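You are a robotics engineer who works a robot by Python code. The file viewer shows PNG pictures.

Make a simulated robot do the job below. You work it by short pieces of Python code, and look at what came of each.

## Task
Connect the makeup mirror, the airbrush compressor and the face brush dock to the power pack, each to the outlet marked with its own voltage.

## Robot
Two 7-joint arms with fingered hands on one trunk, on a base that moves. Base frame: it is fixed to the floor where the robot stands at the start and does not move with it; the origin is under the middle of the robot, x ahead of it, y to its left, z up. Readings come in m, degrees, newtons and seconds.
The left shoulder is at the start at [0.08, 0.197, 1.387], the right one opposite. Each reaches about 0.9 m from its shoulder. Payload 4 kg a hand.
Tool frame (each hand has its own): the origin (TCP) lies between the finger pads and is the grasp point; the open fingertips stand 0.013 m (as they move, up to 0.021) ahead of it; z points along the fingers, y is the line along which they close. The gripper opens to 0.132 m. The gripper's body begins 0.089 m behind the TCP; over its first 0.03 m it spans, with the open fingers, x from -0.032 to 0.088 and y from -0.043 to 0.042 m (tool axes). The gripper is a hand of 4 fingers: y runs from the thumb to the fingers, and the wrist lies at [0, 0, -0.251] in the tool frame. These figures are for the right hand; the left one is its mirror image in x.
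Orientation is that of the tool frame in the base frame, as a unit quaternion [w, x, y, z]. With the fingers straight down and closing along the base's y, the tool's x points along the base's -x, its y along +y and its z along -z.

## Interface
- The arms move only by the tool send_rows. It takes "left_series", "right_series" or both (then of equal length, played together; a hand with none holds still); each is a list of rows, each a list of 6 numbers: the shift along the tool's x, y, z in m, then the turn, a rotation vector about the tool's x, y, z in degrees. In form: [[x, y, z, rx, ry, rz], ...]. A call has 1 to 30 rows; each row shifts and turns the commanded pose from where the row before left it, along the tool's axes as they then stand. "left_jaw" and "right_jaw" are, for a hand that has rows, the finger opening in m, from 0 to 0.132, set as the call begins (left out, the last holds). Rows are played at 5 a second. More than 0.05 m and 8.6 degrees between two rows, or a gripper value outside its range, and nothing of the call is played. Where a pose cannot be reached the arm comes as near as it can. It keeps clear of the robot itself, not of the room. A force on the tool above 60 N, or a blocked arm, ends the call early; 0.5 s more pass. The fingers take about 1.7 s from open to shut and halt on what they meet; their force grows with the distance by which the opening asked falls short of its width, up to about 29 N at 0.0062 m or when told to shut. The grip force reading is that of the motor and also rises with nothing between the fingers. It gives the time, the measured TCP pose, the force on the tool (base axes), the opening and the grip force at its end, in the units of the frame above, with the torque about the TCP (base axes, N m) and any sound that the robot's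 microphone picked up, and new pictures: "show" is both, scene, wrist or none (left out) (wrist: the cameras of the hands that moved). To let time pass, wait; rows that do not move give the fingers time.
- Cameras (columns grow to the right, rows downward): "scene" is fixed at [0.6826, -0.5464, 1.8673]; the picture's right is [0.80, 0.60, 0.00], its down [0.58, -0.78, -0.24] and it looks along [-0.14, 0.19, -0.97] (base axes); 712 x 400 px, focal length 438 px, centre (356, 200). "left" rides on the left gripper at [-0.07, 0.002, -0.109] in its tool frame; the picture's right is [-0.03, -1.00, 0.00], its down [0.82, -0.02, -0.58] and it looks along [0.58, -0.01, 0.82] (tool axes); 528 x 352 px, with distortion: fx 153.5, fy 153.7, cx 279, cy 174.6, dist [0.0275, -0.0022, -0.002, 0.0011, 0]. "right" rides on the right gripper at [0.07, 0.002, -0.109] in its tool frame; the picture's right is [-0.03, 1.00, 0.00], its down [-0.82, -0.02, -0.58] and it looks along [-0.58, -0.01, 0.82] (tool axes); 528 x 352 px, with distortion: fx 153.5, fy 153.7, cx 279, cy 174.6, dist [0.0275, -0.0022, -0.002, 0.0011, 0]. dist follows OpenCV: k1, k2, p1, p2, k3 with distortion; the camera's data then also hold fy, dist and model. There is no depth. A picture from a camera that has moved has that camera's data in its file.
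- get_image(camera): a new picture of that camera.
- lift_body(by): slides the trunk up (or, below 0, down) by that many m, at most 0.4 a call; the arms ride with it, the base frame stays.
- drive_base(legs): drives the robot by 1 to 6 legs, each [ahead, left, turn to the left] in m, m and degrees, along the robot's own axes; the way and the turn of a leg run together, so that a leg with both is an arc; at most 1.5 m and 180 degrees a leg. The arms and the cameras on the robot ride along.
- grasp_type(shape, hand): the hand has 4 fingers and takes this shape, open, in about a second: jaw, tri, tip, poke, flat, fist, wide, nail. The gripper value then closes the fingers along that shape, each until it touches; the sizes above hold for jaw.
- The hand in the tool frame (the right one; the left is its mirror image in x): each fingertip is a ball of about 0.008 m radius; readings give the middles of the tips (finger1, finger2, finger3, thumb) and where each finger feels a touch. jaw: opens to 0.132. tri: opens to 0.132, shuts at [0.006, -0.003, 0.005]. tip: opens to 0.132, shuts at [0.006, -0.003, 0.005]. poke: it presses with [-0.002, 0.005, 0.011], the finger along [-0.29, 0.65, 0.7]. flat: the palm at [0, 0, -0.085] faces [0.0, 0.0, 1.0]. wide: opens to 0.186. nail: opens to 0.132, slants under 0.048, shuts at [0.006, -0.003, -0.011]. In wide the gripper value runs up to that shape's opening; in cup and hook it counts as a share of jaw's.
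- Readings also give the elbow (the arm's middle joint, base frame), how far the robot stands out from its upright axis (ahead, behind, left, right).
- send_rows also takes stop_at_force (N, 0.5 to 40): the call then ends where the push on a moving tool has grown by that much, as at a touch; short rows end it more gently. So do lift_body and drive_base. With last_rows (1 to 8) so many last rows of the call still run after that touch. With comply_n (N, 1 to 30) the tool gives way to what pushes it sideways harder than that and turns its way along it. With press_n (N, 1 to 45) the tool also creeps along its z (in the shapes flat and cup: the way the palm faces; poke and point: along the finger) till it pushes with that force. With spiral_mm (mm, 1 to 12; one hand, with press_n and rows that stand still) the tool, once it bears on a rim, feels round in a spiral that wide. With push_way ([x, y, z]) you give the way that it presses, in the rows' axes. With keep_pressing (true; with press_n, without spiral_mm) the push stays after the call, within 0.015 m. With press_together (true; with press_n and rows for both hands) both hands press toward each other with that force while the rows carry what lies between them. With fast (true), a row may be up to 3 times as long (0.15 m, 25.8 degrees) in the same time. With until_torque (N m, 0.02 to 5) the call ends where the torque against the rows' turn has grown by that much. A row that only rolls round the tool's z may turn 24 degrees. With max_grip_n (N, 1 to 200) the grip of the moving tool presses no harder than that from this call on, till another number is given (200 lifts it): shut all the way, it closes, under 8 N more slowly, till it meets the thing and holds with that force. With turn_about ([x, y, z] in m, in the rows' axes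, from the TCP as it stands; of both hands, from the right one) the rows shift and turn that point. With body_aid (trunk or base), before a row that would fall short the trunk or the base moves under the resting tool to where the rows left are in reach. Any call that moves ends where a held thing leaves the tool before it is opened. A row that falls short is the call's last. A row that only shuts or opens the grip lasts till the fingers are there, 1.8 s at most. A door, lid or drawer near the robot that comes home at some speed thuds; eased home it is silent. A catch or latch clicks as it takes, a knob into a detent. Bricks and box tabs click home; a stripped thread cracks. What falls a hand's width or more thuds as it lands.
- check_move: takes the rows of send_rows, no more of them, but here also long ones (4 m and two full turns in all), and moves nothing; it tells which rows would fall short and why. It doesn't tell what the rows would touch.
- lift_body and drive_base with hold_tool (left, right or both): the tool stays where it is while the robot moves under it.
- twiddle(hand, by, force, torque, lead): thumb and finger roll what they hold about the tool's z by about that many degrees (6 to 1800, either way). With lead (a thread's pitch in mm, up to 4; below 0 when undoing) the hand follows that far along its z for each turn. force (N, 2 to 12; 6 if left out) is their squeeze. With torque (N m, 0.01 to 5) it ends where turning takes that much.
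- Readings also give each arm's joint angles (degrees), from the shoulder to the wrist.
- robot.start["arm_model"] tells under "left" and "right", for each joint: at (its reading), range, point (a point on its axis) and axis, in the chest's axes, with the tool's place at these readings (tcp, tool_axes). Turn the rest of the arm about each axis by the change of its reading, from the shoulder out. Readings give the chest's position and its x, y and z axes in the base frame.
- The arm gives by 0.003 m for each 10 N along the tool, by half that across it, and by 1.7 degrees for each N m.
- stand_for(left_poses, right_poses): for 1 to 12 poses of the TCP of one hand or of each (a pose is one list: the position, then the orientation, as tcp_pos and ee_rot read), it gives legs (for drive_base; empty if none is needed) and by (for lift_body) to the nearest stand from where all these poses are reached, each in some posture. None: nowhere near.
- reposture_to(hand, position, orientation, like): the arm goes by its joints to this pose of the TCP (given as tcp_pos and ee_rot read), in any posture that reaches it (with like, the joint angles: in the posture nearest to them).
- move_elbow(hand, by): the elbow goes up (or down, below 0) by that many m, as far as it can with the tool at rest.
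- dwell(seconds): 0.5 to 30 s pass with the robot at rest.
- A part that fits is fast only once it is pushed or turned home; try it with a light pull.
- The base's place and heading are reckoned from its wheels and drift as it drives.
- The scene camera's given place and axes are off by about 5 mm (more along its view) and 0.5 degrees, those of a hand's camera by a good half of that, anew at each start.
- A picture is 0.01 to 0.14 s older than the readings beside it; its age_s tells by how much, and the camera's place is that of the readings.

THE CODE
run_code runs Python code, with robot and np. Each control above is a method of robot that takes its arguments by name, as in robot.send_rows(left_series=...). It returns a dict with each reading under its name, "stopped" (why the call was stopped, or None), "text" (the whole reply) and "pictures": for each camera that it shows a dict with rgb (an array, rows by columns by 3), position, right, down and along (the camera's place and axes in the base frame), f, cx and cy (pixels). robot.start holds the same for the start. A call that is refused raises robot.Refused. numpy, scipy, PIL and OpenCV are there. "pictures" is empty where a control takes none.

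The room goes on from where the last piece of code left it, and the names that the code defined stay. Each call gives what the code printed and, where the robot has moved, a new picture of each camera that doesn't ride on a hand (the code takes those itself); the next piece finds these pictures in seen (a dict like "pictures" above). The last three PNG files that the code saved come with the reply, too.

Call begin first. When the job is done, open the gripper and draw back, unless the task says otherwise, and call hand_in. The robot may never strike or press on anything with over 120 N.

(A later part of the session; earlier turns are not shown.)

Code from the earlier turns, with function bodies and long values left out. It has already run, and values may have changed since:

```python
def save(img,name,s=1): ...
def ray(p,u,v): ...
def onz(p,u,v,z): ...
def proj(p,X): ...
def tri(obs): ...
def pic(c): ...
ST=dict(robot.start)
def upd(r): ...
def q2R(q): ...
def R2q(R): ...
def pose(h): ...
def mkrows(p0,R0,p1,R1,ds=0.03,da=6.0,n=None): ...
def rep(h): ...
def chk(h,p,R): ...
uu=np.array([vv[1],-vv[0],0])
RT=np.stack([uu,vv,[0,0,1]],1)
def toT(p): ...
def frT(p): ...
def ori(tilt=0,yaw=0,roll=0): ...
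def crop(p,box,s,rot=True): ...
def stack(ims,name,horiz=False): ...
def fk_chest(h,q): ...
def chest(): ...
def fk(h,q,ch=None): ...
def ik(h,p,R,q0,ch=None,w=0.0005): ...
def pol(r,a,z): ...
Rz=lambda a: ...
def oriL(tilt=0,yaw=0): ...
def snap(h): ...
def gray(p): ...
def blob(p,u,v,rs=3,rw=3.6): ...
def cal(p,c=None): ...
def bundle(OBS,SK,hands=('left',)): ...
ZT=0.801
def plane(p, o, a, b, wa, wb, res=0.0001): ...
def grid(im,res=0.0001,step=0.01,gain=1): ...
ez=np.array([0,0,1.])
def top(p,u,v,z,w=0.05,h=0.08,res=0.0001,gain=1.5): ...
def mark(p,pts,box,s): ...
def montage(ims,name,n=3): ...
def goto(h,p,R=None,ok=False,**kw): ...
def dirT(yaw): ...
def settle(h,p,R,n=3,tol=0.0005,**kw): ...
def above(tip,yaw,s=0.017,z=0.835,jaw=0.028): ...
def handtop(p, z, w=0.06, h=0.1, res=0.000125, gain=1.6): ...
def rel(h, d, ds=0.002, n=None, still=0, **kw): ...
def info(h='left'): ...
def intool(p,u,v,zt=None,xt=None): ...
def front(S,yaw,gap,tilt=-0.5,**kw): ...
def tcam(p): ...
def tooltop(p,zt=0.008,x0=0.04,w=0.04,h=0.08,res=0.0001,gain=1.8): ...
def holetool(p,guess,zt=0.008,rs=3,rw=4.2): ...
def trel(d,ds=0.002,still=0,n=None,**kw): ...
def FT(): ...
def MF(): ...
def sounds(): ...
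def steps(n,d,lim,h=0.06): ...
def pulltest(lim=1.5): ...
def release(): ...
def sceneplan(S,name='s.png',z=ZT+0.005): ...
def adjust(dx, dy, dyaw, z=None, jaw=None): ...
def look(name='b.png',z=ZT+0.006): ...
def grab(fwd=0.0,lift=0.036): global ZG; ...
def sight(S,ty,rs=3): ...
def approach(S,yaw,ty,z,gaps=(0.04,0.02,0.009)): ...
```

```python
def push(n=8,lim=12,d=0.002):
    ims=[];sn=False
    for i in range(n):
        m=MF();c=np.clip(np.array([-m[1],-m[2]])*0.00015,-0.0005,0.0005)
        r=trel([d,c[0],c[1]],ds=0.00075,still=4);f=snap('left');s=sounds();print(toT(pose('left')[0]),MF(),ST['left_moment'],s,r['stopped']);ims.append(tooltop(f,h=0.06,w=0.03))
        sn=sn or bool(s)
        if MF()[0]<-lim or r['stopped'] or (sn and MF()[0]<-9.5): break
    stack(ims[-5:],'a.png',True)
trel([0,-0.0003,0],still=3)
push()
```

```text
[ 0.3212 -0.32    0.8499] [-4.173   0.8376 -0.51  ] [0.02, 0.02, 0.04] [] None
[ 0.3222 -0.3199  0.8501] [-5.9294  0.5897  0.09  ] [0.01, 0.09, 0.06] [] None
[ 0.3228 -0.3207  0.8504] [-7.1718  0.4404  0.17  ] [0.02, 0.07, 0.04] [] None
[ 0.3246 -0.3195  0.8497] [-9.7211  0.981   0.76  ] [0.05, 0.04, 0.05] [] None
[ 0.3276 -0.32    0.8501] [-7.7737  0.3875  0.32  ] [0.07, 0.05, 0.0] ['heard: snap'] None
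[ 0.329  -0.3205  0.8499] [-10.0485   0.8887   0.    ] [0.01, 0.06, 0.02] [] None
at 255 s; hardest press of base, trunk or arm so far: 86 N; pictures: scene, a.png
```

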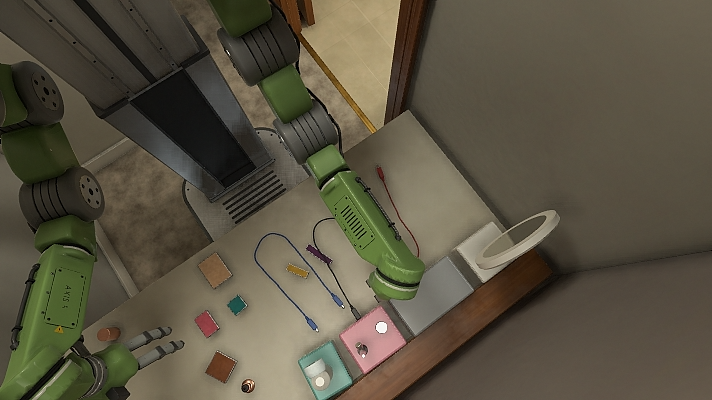

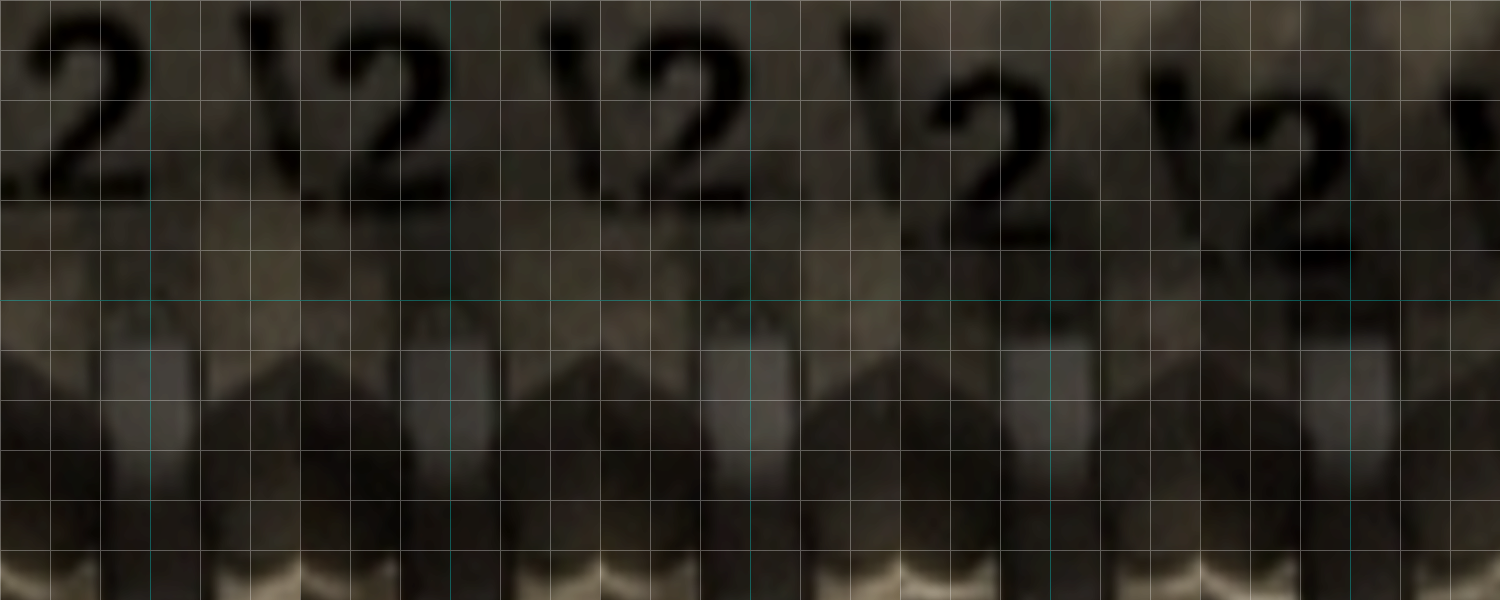

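```python
push(1,d=0.0012)
pulltest()
release()
goto('left',frT([0.16,-0.22,0.90]),oriL(0,0),jaw=0.10)
p=snap('left');crop(p,(40,0,500,280),3).save('b.png')
goto('left',frT([0.20,-0.40,0.93]),oriL(0,0),jaw=0.03)
sceneplan(pic('scene'))
```

```text
[ 0.3292 -0.3205  0.8496] [-13.8569   0.1322   0.81  ] [0.0, 0.1, 0.01] [] None
[ 0.329  -0.3204  0.8497] [-8.7348 -0.3233 -0.25  ] []
[ 0.3287 -0.3203  0.8496] [-5.1543 -0.3093  0.47  ] []
[ 0.3285 -0.3203  0.8497] [-1.4845 -0.9801 -0.56  ] []
[ 0.3285 -0.3203  0.8497] [-1.3888 -1.1177 -0.68  ] []
[ 0.3291 -0.3202  0.8502] [ 1.482  -0.0794 -1.38  ] []
[ 0.329  -0.3202  0.8502] [ 2.6147 -0.4153 -1.16  ] []
[ 0.9259 -0.0445 -0.56  ] [] 0.0257
None [0.3217 0.3107 0.3   ] []
None [-0.3407  0.4171 -0.1   ] []
left t=270.9 stopped: None T [ 0.1623 -0.2208  0.8997] F [0.2, -0.6, -0.5] open 0.0984 grip 0.0 q [13.1, -14.0, 29.4, 96.4, 122.1, 145.5, 18.1]
   err mm [ 1.9125 -1.486  -0.3   ] deg 0.26
left t=273.4 stopped: None T [ 0.1991 -0.398   0.931 ] F [0.2, -0.1, 0.2] open 0.0303 grip 0.1 q [-15.5, -5.7, 30.4, 91.1, 113.0, 156.3, 37.7]
   err mm [-0.29   2.227  1.   ] deg 0.37
at 273 s; hardest press of base, trunk or arm so far: 86 N; pictures: scene, a.png, b.png, s.png
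```

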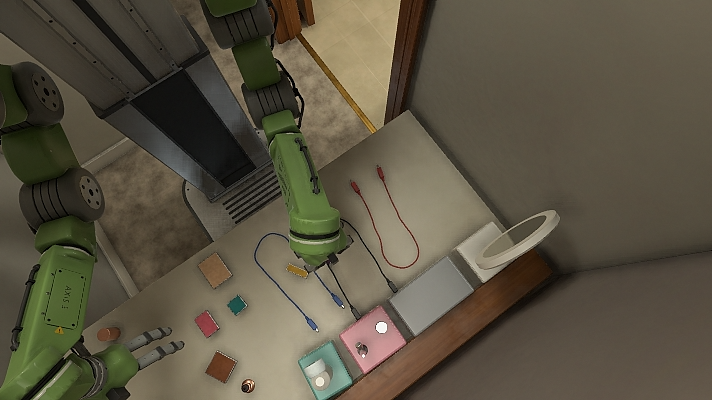

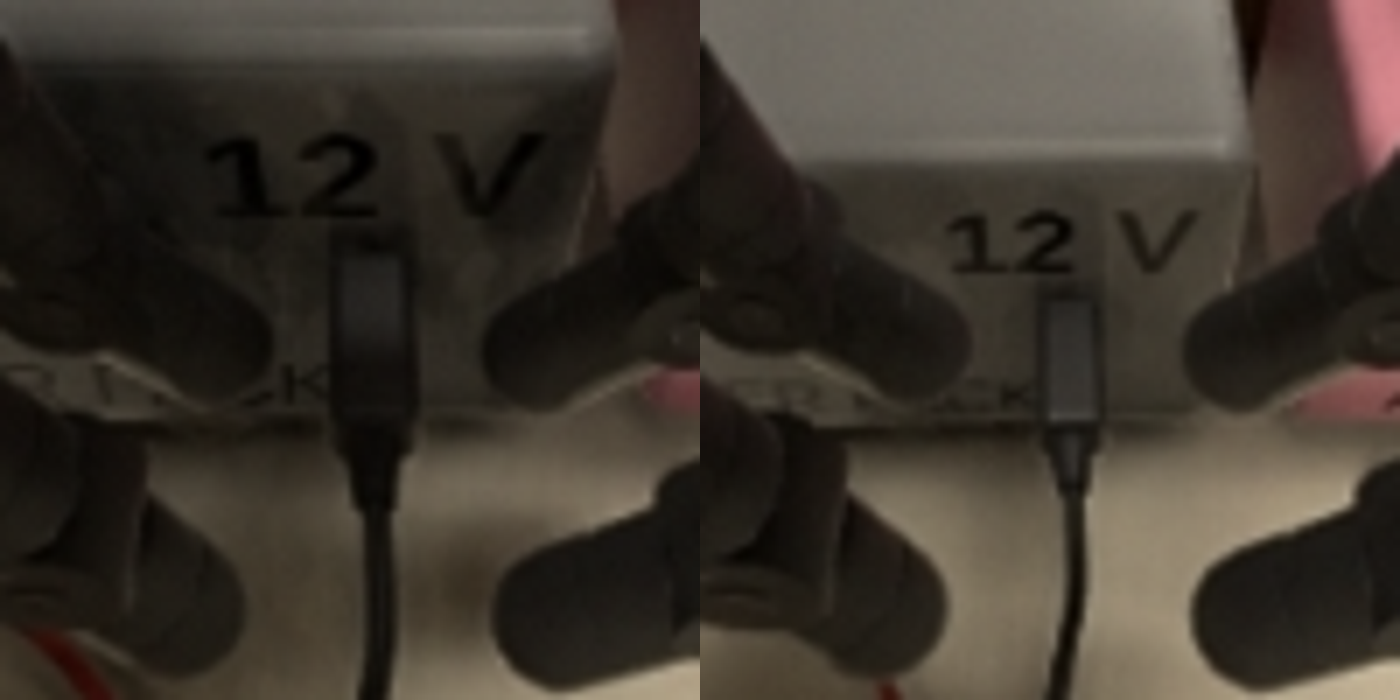

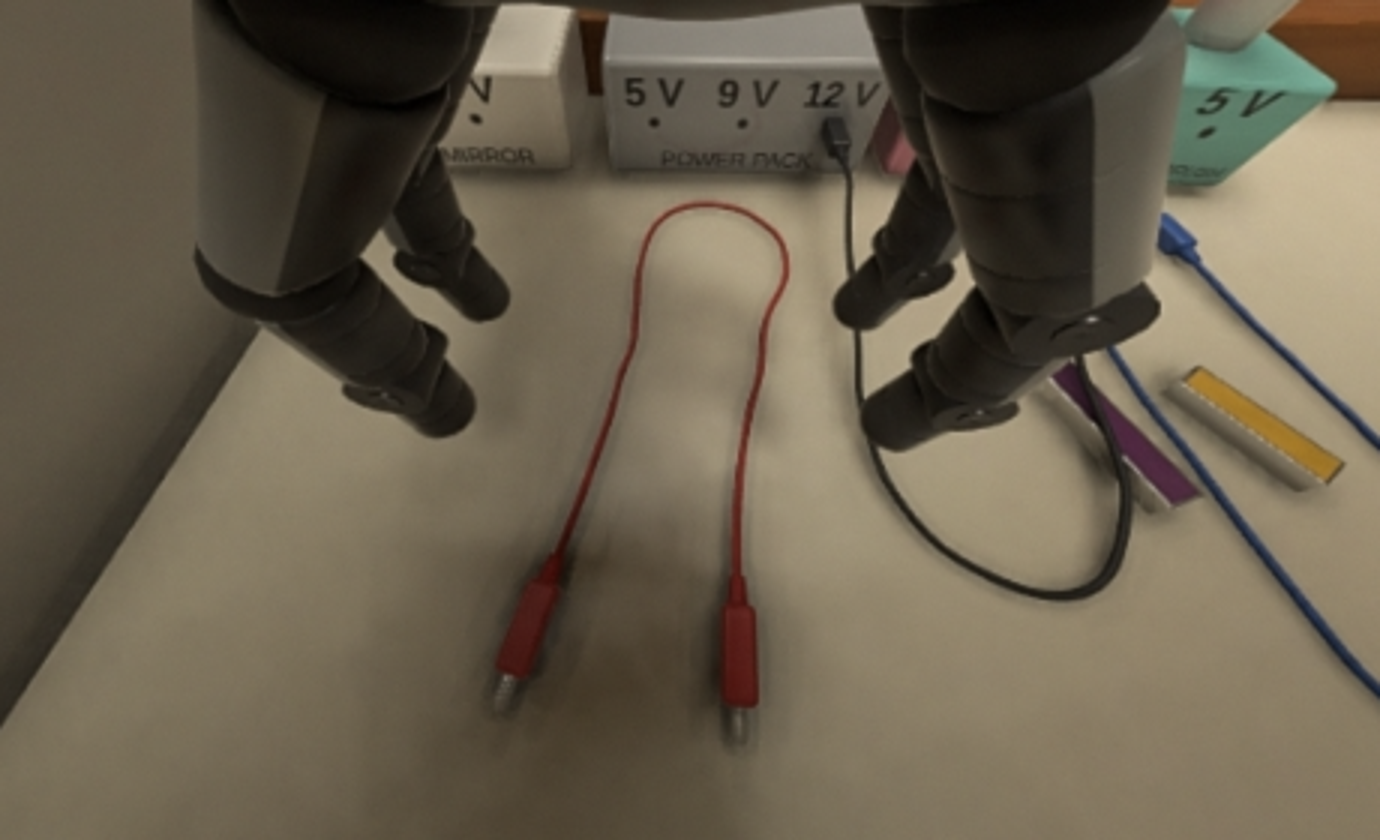

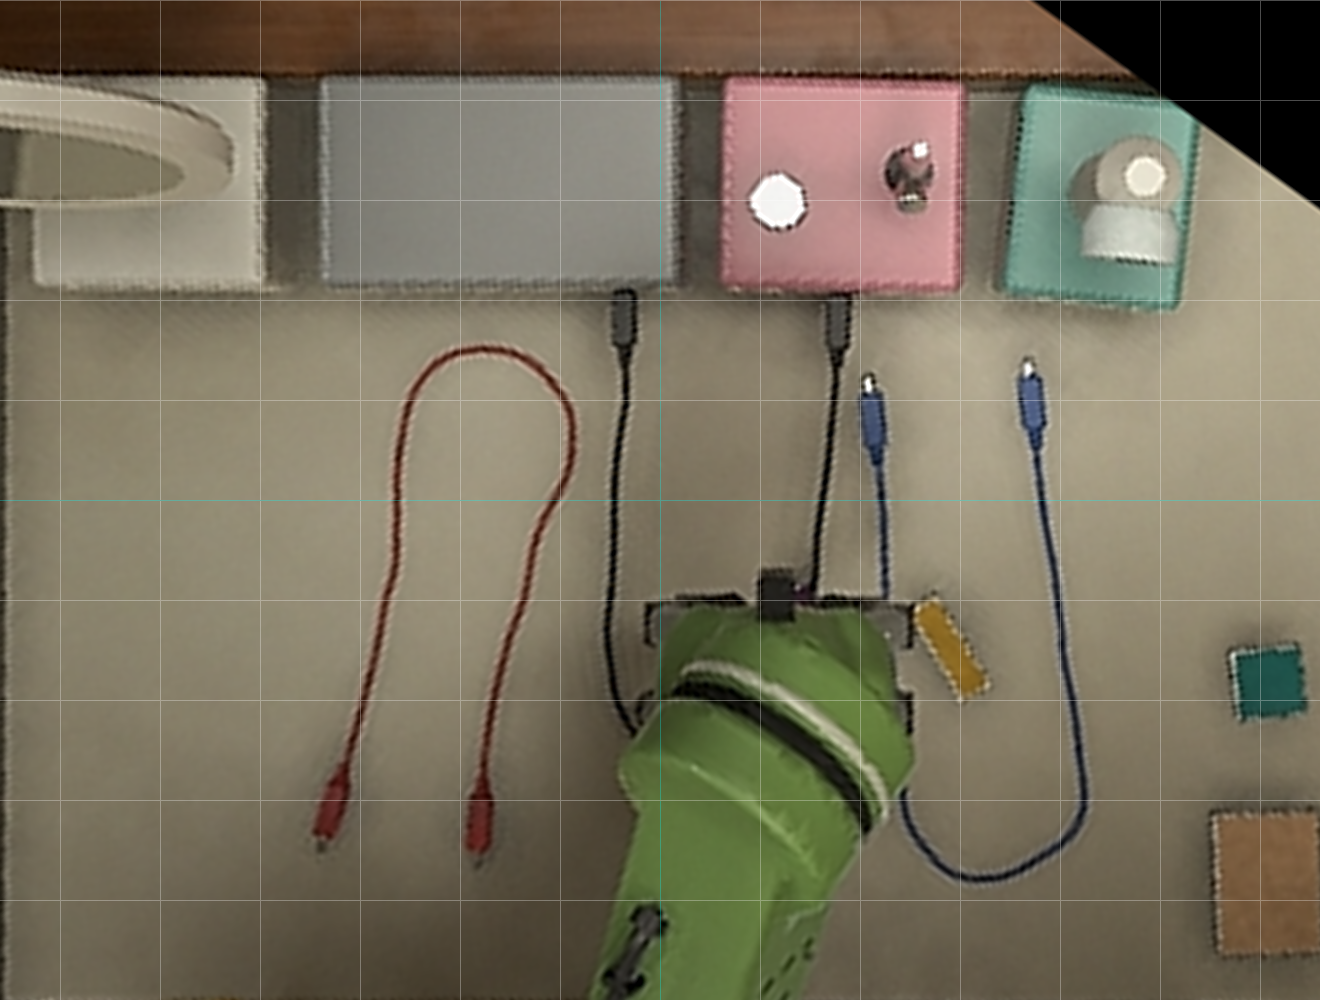

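```python
for P,t,y in [((0.33,-0.73,1.03),45,90),((0.33,-0.74,1.02),40,90),((0.33,-0.74,1.0),45,80)]:
    q,e,a,pts=ik('right',frT(P),ori(t,y),ST['right_joint angles']);print(q.round(0),e,a);print(np.array([toT(x) for x in pts[2:]]).round(2))
    print(chk('right',frT(P),ori(t,y)))
```

```text
[ 25.  21.  45.  35. 162. 152. -74.] 8.057369110468951e-07 0.00043103474225971133
[[-0.1  -0.71  1.23]
 [ 0.05 -0.78  1.19]
 [ 0.14 -0.82  1.17]
 [ 0.33 -0.91  1.21]
 [ 0.33 -0.86  1.16]]
every row is in reach
right fingertips at the last pose, as now bent (base frame): [[0.511, -0.833, 1.013], [0.518, -0.809, 1.038], [0.659, -0.854, 1.038], [0.651, -0.879, 1.014]]
[ 24.  20.  46.  35. 159. 150. -73.] 7.633598415458214e-07 0.0004120892006353767
[[-0.1  -0.71  1.23]
 [ 0.05 -0.78  1.19]
 [ 0.14 -0.82  1.17]
 [ 0.33 -0.9   1.21]
 [ 0.33 -0.86  1.16]]
every row is in reach
right fingertips at the last pose, as now bent (base frame): [[0.507, -0.844, 1.003], [0.516, -0.818, 1.026], [0.657, -0.863, 1.027], [0.648, -0.889, 1.004]]
[ 27.  38. -12.  83. 164. 153. -62.] 0.0008865147796303216 0.47000937460375614
[[-0.06 -0.73  1.25]
 [ 0.03 -0.78  1.12]
 [ 0.12 -0.83  1.11]
 [ 0.3  -0.91  1.18]
 [ 0.31 -0.87  1.13]]
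right hand would fall short: row 10 (row 10: joint 5 at its end (1 is at the shoulder); short by 0.007 m and 3.0 degrees; another posture of the arm reaches the last pose; with body_aid the robot looks for a place from which the rows are in reach)
right fingertips at the last pose, as now bent (base frame): [[0.511, -0.831, 0.983], [0.523, -0.808, 1.008], [0.654, -0.876, 1.008], [0.642, -0.9, 0.984]]
at 273 s; hardest press of base, trunk or arm so far: 86 N; pictures: scene
```

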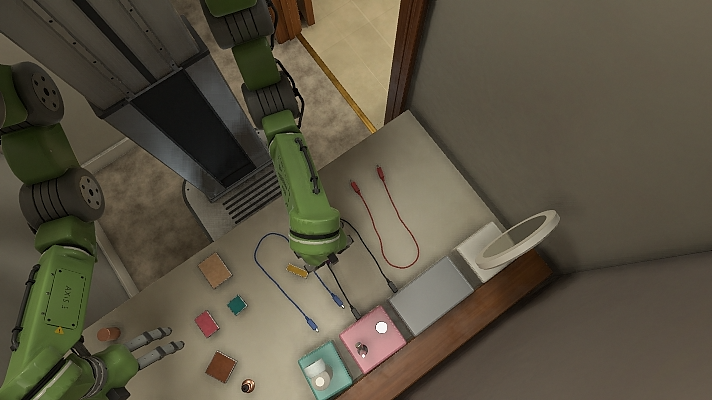

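```python
goto('right',frT([0.33,-0.74,1.02]),ori(40,90),ds=0.02,da=5)
goto('left',frT([0.25,-0.50,0.87]),oriL(0,0),jaw=0.012)
p=snap('right');crop(p,(0,0,528,300),3).save('a.png')
side=grid(plane(p,frT([0.33,-0.54,0.98]),uu,ez,0.25,0.36,0.0004),0.0004,0.02,1.6)
side2=grid(plane(p,frT([0.33,-0.10,1.0]),uu,ez,0.25,0.36,0.0004),0.0004,0.02,1.6)
stack([side,side2],'b.png',True);Rs=p
```

```text
right t=277.2 stopped: None T [ 0.3309 -0.7406  1.0211] F [-0.1, -0.1, 0.5] open 0.1315 grip 0.0 q [23.4, 19.5, 49.4, 30.2, 161.1, 145.8, -70.4]
   err mm [ 0.709  -0.8391  1.1   ] deg 0.12
left t=278.7 stopped: None T [ 0.2496 -0.4999  0.8681] F [0.0, 0.0, 0.0] open 0.0114 grip 0.0 q [-26.3, 16.7, 8.7, 77.4, 133.6, 129.2, 69.3]
   err mm [-0.314   0.2165 -1.9   ] deg 0.44
at 279 s; hardest press of base, trunk or arm so far: 86 N; pictures: scene, a.png, b.png
```

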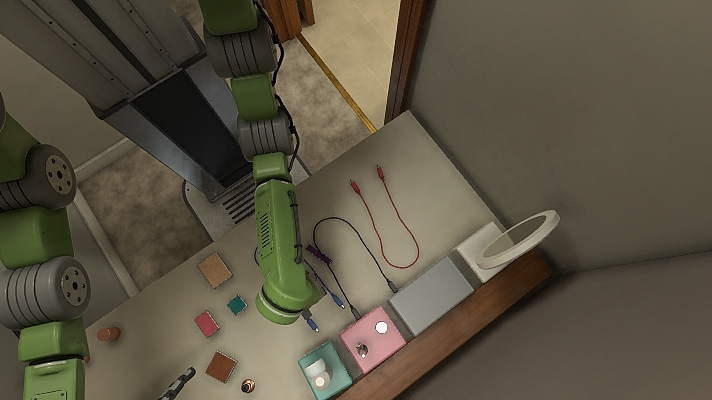

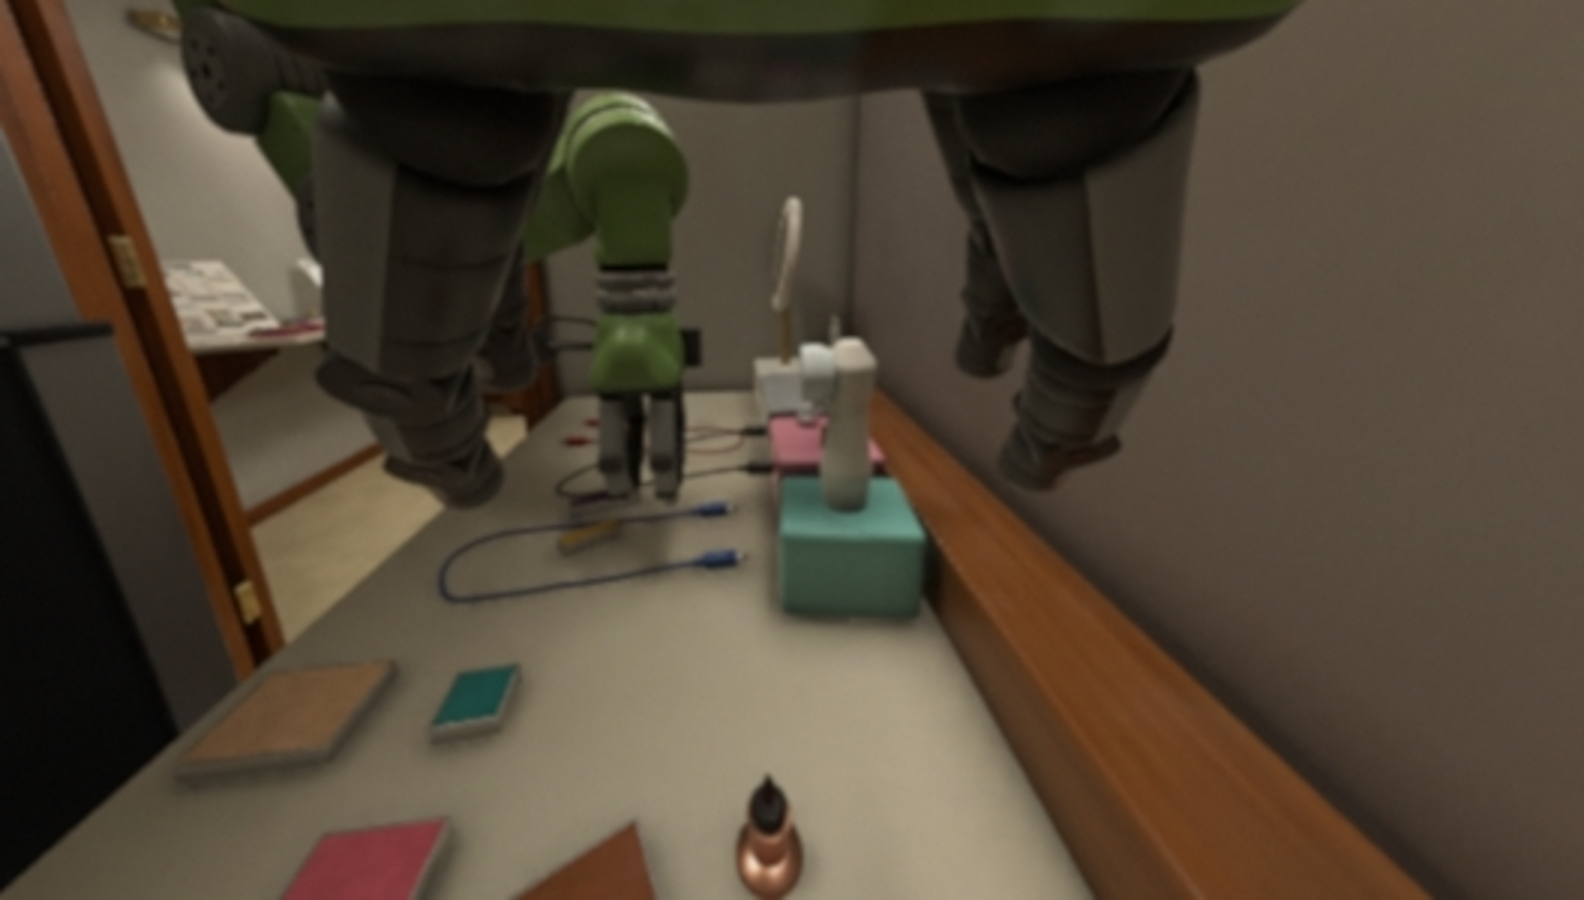

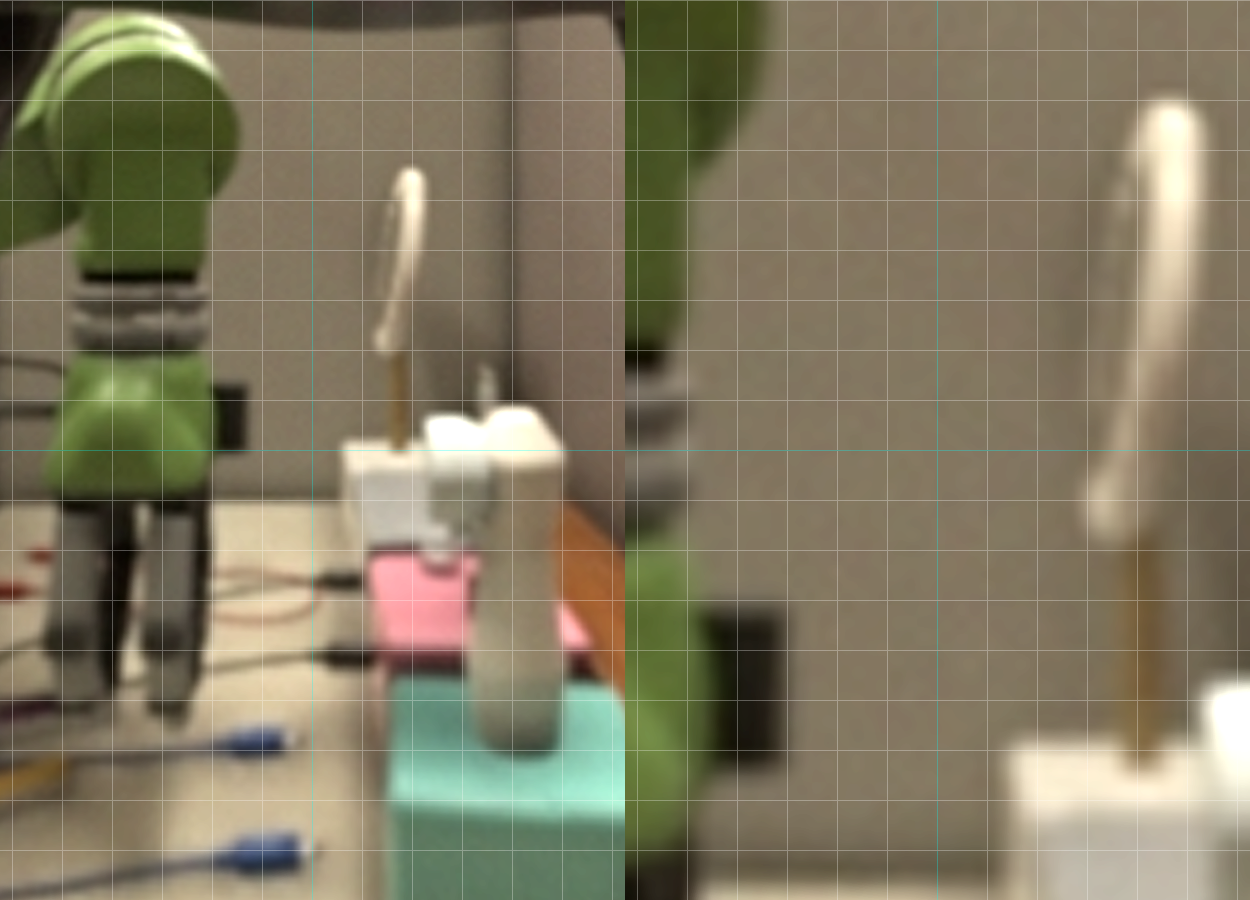

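```python
goto('left',frT([0.19,-0.25,0.88]),oriL(0,0),jaw=0.028)
p=snap('left')
goto('left',frT([0.15,-0.19,0.87]),oriL(0,0),jaw=0.10);p=snap('left')
stack([top(p,0.095,-0.165,ZT+0.006,w=0.06,res=0.000125),top(p,0.095,-0.24,ZT+0.006,w=0.06,res=0.000125)],'a.png',True)
goto('left',frT([0.13,-0.18,0.87]),oriL(0,80),jaw=0.028)
print(chk('left',frT([0.115,-0.172,0.85]),oriL(0,163)))
```

```text
left t=281.1 stopped: None T [ 0.1879 -0.2491  0.8795] F [0.4, -0.7, 0.5] open 0.0273 grip 0.1 q [7.7, -7.1, 20.9, 95.7, 126.0, 140.2, 27.5]
   err mm [-1.7149  1.5274 -0.5   ] deg 0.37
left t=282.1 stopped: None T [ 0.1495 -0.1887  0.8721] F [0.3, -0.4, -0.2] open 0.0929 grip 0.1 q [18.8, -11.7, 21.6, 98.3, 127.3, 138.4, 18.3]
   err mm [-0.0404  1.396   2.1   ] deg 0.44
left t=285.3 stopped: None T [ 0.1319 -0.1795  0.8712] F [-0.4, 0.6, 0.3] open 0.0277 grip 0.0 q [21.1, -9.5, 13.4, 105.2, 125.2, 141.0, 93.5]
   err mm [ 1.9422 -0.0395  1.2   ] deg 0.43
left hand would fall short: row 11 (row 11: joint 7 at its end (1 is at the shoulder); short by 0.002 m and 5.0 degrees; another posture of the arm reaches the last pose; with body_aid the robot looks for a place from which the rows are in reach)
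left fingertips at the last pose, as now bent (base frame): [[0.573, -0.245, 0.844], [0.543, -0.224, 0.844], [0.518, -0.261, 0.844], [0.547, -0.281, 0.844]]
at 285 s; hardest press of base, trunk or arm so far: 86 N; pictures: scene, a.png
```

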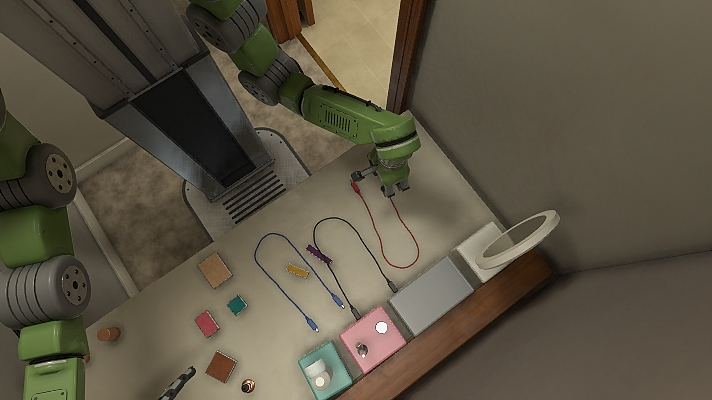

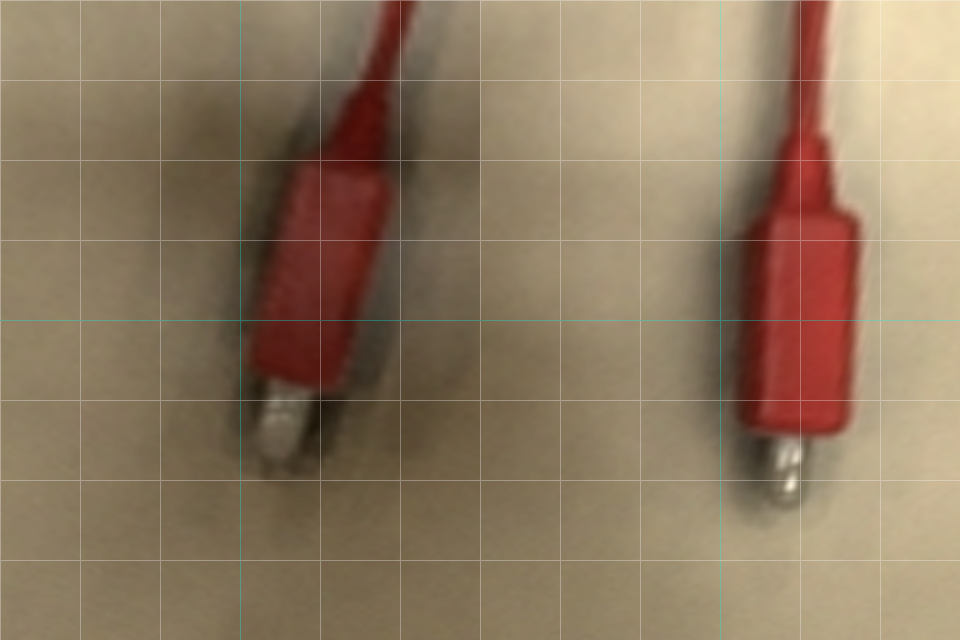

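```python
c0,C0=chest()
for dz in(-0.06,-0.09,-0.12):
    ch=(c0+dz*ez,C0)
    for z in (0.815,0.85):
        q,e,a,pts=ik('left',frT([0.121,-0.181,z]),oriL(-0.5,165.3),[21,-15,30,100,110,158,160],ch);print(dz,z,q.round(0),'%.4f %.2f'%(e,a),toT(pts[2]).round(2),toT(pts[3]).round(2))
    q,e,a,pts=ik('right',*pose('right'),ST['right_joint angles'],ch);print('   R',q.round(0),'%.4f %.2f'%(e,a))
```

```text
-0.06 0.815 [ 22.   1. -12. 124. 120. 149. 172.] 0.0022 0.95 [-0.15 -0.29  1.16] [-0.15 -0.29  0.98]
-0.06 0.85 [ 21. -17.  26. 108. 115. 154. 168.] 0.0000 0.00 [-0.21 -0.31  1.16] [-0.15 -0.29  1.  ]
   R [ 24.  19.  62.  23. 154. 156. -77.] 0.0000 0.00
-0.09 0.815 [ 21. -17.  24. 108. 117. 152. 170.] 0.0000 0.00 [-0.2  -0.31  1.13] [-0.15 -0.29  0.97]
-0.09 0.85 [ 21. -23.  39. 103. 106. 164. 159.] 0.0000 0.00 [-0.22 -0.32  1.14] [-0.15 -0.29  0.99]
   R [ 24.  20.  68.  17. 151. 159. -78.] 0.0000 0.00
-0.12 0.815 [ 21. -22.  36. 105. 107. 163. 160.] 0.0000 0.00 [-0.22 -0.31  1.11] [-0.15 -0.29  0.95]
-0.12 0.85 [ 21. -33.  59.  93. 106. 164. 159.] 0.0000 0.00 [-0.24 -0.33  1.12] [-0.15 -0.29  0.99]
   R [ 24.  23.  73.  10. 150. 162. -80.] 0.0000 0.00
at 285 s; hardest press of base, trunk or arm so far: 86 N; pictures: none, as the robot has not moved
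```

```python
goto('left',frT([0.17,-0.19,0.85]),oriL(0,100))
r=upd(robot.lift_body(by=-0.10,hold_tool='both'));print(r['stopped'],ST['chest position']);rep('left');rep('right');print(toT(ST['left_elbow']))
print(chk('left',frT([0.121,-0.181,0.835]),oriL(-0.5,165.3)))
```

```text
left t=286.6 stopped: None T [ 0.1697 -0.193   0.8482] F [0.1, 0.2, -0.1] open 0.0277 grip 0.1 q [17.0, -2.1, 7.4, 100.0, 130.9, 132.8, 123.3]
   err mm [-1.2206 -2.8087 -1.8   ] deg 0.35
None [0.1093, -0.4541, 1.322]
left t=290.0 stopped: None T [ 0.1691 -0.1921  0.8484] F [-0.2, 0.2, 0.2] open 0.0277 grip 0.0 q [17.2, -0.5, 9.8, 108.1, 109.4, 159.9, 101.4]
right t=290.0 stopped: None T [ 0.3298 -0.7401  1.02  ] F [-0.3, 0.0, 0.6] open 0.1315 grip 0.1 q [23.5, 19.7, 59.1, 26.9, 152.0, 158.6, -76.5]
[-0.1091 -0.2806  0.9947]
every row is in reach
left fingertips at the last pose, as now bent (base frame): [[0.576, -0.253, 0.832], [0.546, -0.234, 0.831], [0.523, -0.271, 0.831], [0.553, -0.29, 0.832]]
at 290 s; hardest press of base, trunk or arm so far: 86 N; pictures: scene
```

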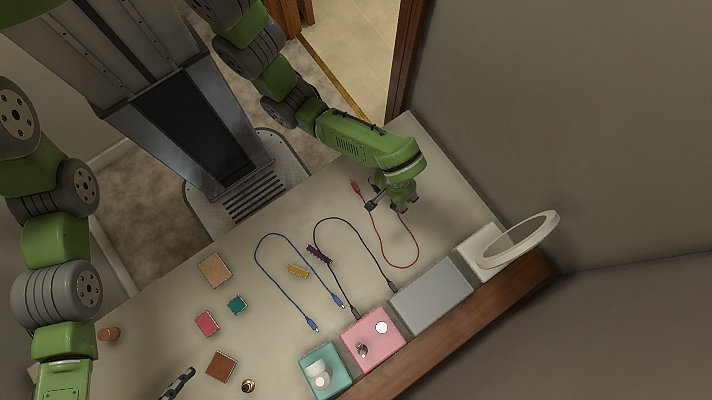

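```python
c_=np.array([0.0775,-0.1694,0])-dirT(165.3)*0.0445
goto('left',frT([c_[0],c_[1],0.84]),oriL(-0.5,165.3),ds=0.01,da=5,jaw=0.022)
goto('left',frT([c_[0],c_[1],0.828]),oriL(-0.5,165.3),ds=0.004)
look();print(ST['chest position'])
```

```text
left t=293.2 stopped: None T [ 0.1196 -0.181   0.8417] F [-0.6, -0.8, -0.6] open 0.0229 grip 0.1 q [22.5, -2.8, 0.0, 120.4, 109.4, 160.5, 161.2]
   err mm [-1.0286 -0.0139  1.7   ] deg 0.21
left t=294.2 stopped: None T [ 0.1215 -0.1787  0.8279] F [-0.1, -0.6, -0.8] open 0.0229 grip 0.0 q [22.5, -1.8, -3.0, 119.7, 116.0, 153.1, 167.7]
   err mm [ 1.4714  1.5861 -0.1   ] deg 0.42
[0.1091, -0.454, 1.322]
at 294 s; hardest press of base, trunk or arm so far: 86 N; pictures: scene, b.png
```

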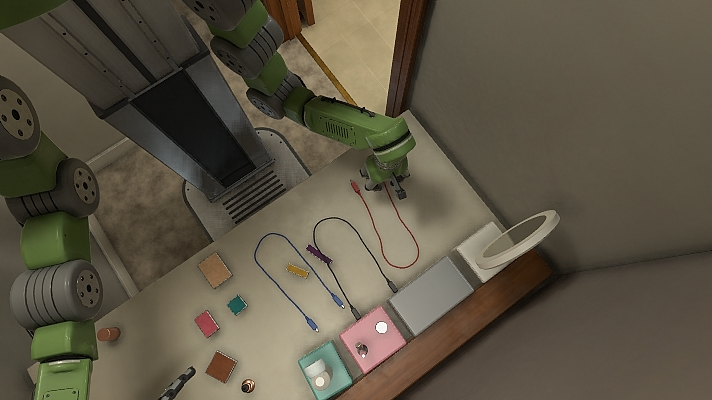

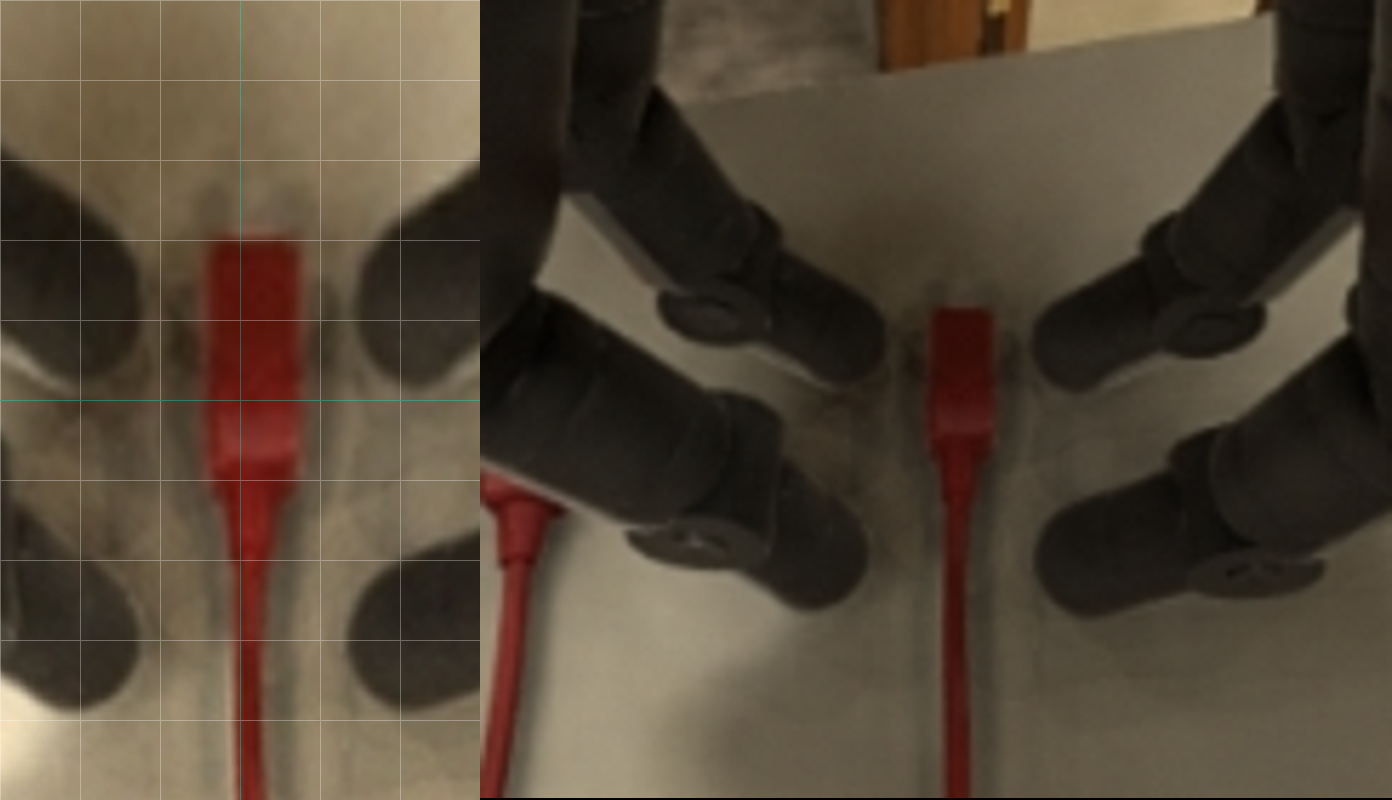

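```python
r=upd(robot.lift_body(by=-0.03,hold_tool='both'));print(r['stopped'],ST['chest position']);rep('left');rep('right')
assert not r['stopped']
adjust(0.002,-0.0006,-0.7,z=0.825)
look()
```

```text
None [0.1094, -0.4536, 1.3021]
left t=296.3 stopped: None T [ 0.1213 -0.1788  0.8282] F [0.3, 0.2, -0.2] open 0.0229 grip 0.0 q [22.5, -1.2, -1.9, 121.9, 105.1, 165.1, 156.8]
right t=296.3 stopped: None T [ 0.3298 -0.7401  1.02  ] F [0.7, 0.8, 0.1] open 0.1315 grip 0.1 q [23.5, 20.5, 61.6, 25.2, 148.6, 163.0, -79.3]
left t=298.1 stopped: None T [ 0.118  -0.1795  0.8264] F [0.2, -0.8, -0.6] open 0.0229 grip 0.1 q [23.0, -1.3, -3.0, 122.7, 107.4, 163.1, 157.9]
   err [-1.4029 -1.5871  1.4   ] [-0.4276 -0.2147  0.1155]
yaw 164.3340883831239
at 298 s; hardest press of base, trunk or arm so far: 86 N; pictures: scene, b.png
```

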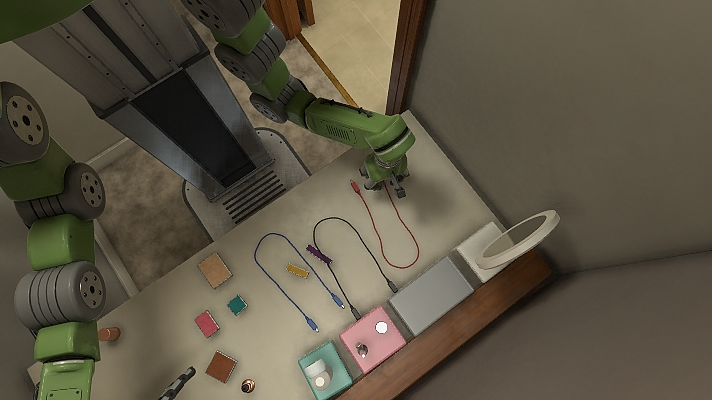

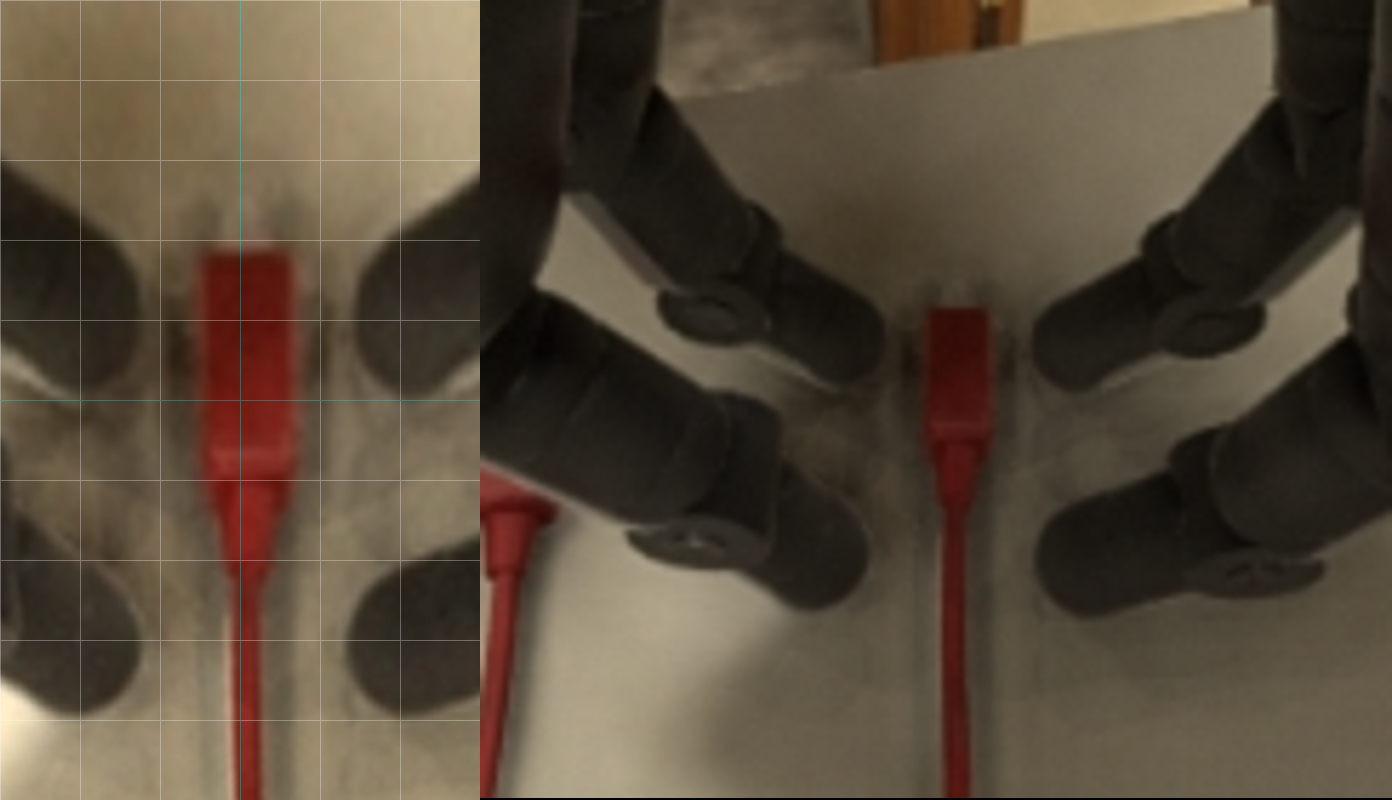

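```python
grab(0.0,lift=0.03);print(ST['chest position'])
```

```text
left t=301.9 stopped: stopped in row 13 (left hand): the force on the tool changed by as much as was asked; the commanded pose now lies on the row's line, as far along as the tool got T [ 0.1181 -0.1794  0.8162] F [0.4, -0.9, 0.7] open 0.0229 grip 0.1 q [23.0, -0.7, -5.4, 122.3, 113.8, 155.9, 164.4]
   tips [[-0.0178, 0.0192, 0.0052], [0.0173, 0.0188, 0.0049], [0.0174, -0.0186, 0.0051], [-0.0178, -0.019, 0.0055]] M [0.01, -0.02, 0.0]
left t=305.7 stopped: None T [ 0.1179 -0.1798  0.8166] F [0.0, -0.6, -0.1] open 0.0 grip 29.2 q [23.1, -0.8, -5.3, 122.4, 113.8, 156.1, 164.3]
   tips [[-0.0179, 0.0045, 0.0065], [0.0181, 0.01, 0.0045], [0.018, -0.011, 0.0043], [-0.018, -0.0019, 0.0044]] M [0.01, -0.03, -0.02]
   left_touch: [-, [0.0183, 0.0055, 0.0043], [0.0196, -0.0059, 0.0045], -]
[ 0.045  -0.1431  0.33  ]
left t=307.8 stopped: None T [ 0.1201 -0.1793  0.8449] F [0.2, -0.4, -0.6] open 0.0 grip 29.2 q [23.1, -14.7, 24.5, 109.1, 105.6, 165.0, 156.0]
   tips [[-0.0179, 0.0045, 0.0065], [0.0181, 0.01, 0.0045], [0.018, -0.011, 0.0043], [-0.0197, -0.0011, 0.0046]] M [0.0, -0.01, -0.01]
   left_touch: [-, [0.0176, 0.0068, 0.0041], [0.0188, -0.006, 0.0036], -]
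[0.1093, -0.4536, 1.3021]
at 309 s; hardest press of base, trunk or arm so far: 86 N; pictures: scene, a.png
```

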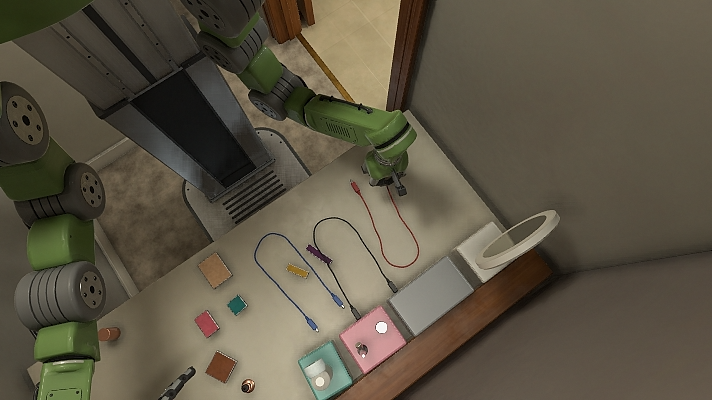

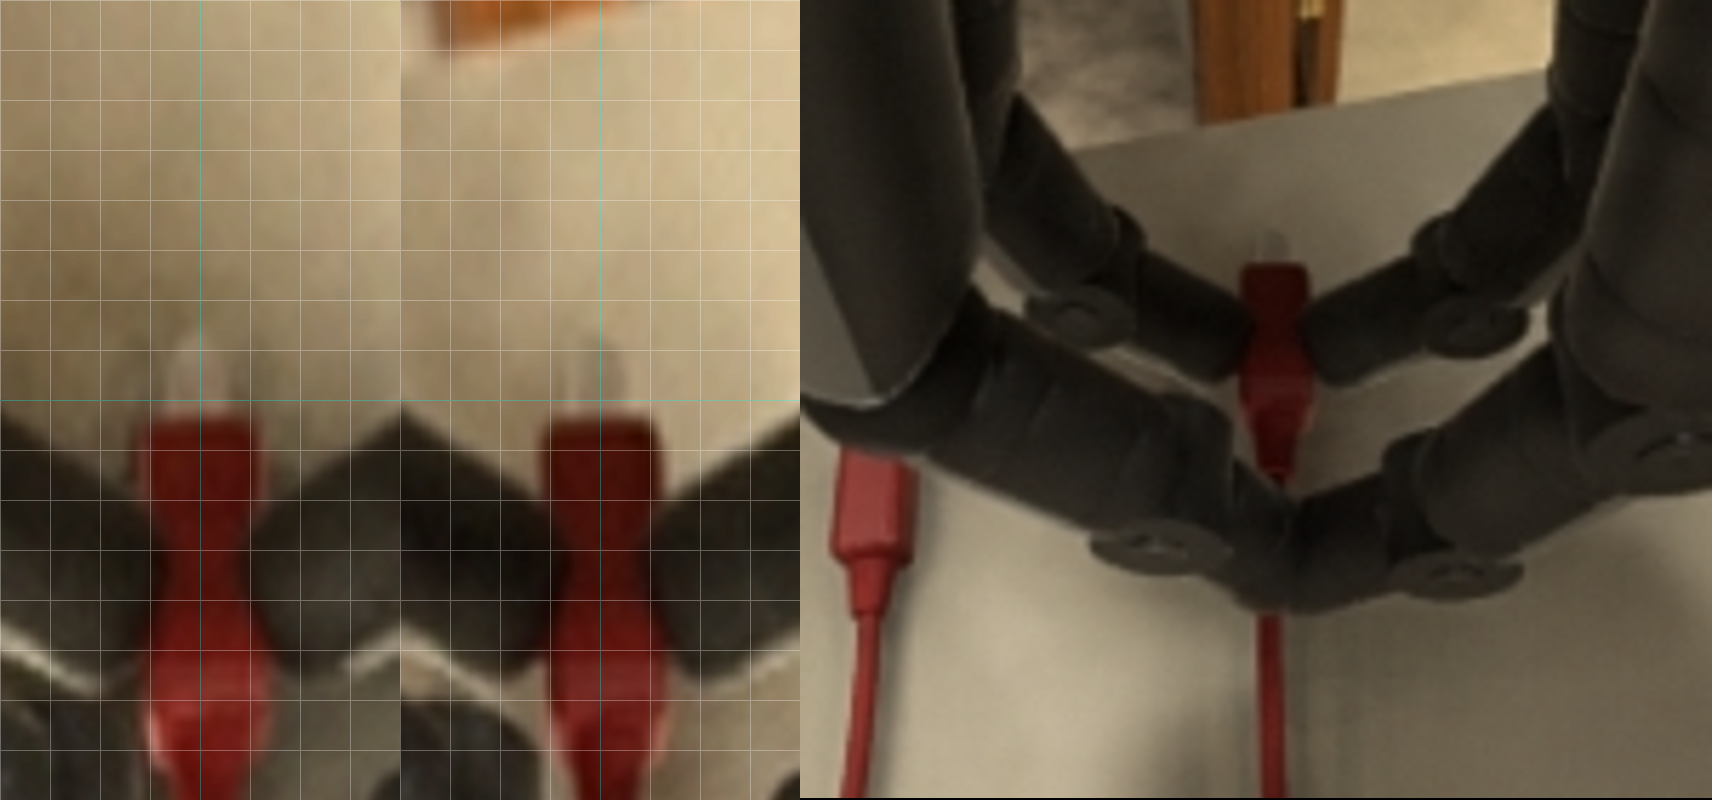

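```python
goto('left',frT([0.125,-0.16,0.846]),oriL(-0.5,115),ds=0.008,da=4)
goto('left',frT([0.145,-0.125,0.848]),oriL(-0.5,60),ds=0.008,da=4)
goto('left',frT([0.20,-0.105,0.85]),oriL(-0.5,0),ds=0.008,da=4)
r=upd(robot.lift_body(by=0.06,hold_tool='both'));print(r['stopped'],ST['chest position']);info();rep('right')
p=snap('left');stack([tooltop(p),crop(p,(100,0,460,280),2.85)],'a.png',True);sceneplan(pic('scene'))
```

```text
left t=314.4 stopped: None T [ 0.1252 -0.1602  0.8443] F [-0.7, -0.2, -0.3] open 0.0 grip 28.9 q [25.5, -17.9, 34.2, 98.7, 115.4, 154.0, 114.0]
   err mm [ 0.1169 -0.2186 -1.7   ] deg 0.20
left t=318.0 stopped: None T [ 0.1437 -0.125   0.8493] F [-0.2, -0.7, 0.0] open 0.0 grip 29.1 q [29.3, -17.1, 44.6, 84.9, 120.3, 148.1, 59.8]
   err mm [-1.2552  0.3863  1.3   ] deg 0.32
left t=321.8 stopped: None T [ 0.199  -0.1052  0.8508] F [0.4, 0.7, -0.7] open 0.0 grip 29.1 q [27.5, -8.0, 48.7, 67.4, 126.5, 139.2, 8.4]
   err mm [-1.0212  0.0932  0.8   ] deg 0.07
None [0.1087, -0.4544, 1.3441]
left t=324.7 stopped: None T [ 0.2006 -0.1048  0.8492] F [0.2, 0.3, -0.1] open 0.0 grip 29.0 q [27.4, -9.2, 49.0, 62.2, 134.0, 128.2, 16.2]
   tips [[-0.0177, 0.0049, 0.0057], [0.0181, 0.01, 0.0045], [0.018, -0.011, 0.0043], [-0.0181, -0.0012, 0.0029]] M [0.0, -0.02, 0.02]
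   left_touch: [-, [0.0189, 0.0053, 0.0042], [0.0171, -0.0064, 0.0044], -]
right t=324.7 stopped: None T [ 0.33   -0.7404  1.0187] F [0.1, 1.3, -0.6] open 0.1315 grip 0.1 q [23.5, 19.3, 55.0, 29.4, 155.3, 154.2, -74.0]
at 326 s; hardest press of base, trunk or arm so far: 86 N; pictures: scene, a.png, s.png
```

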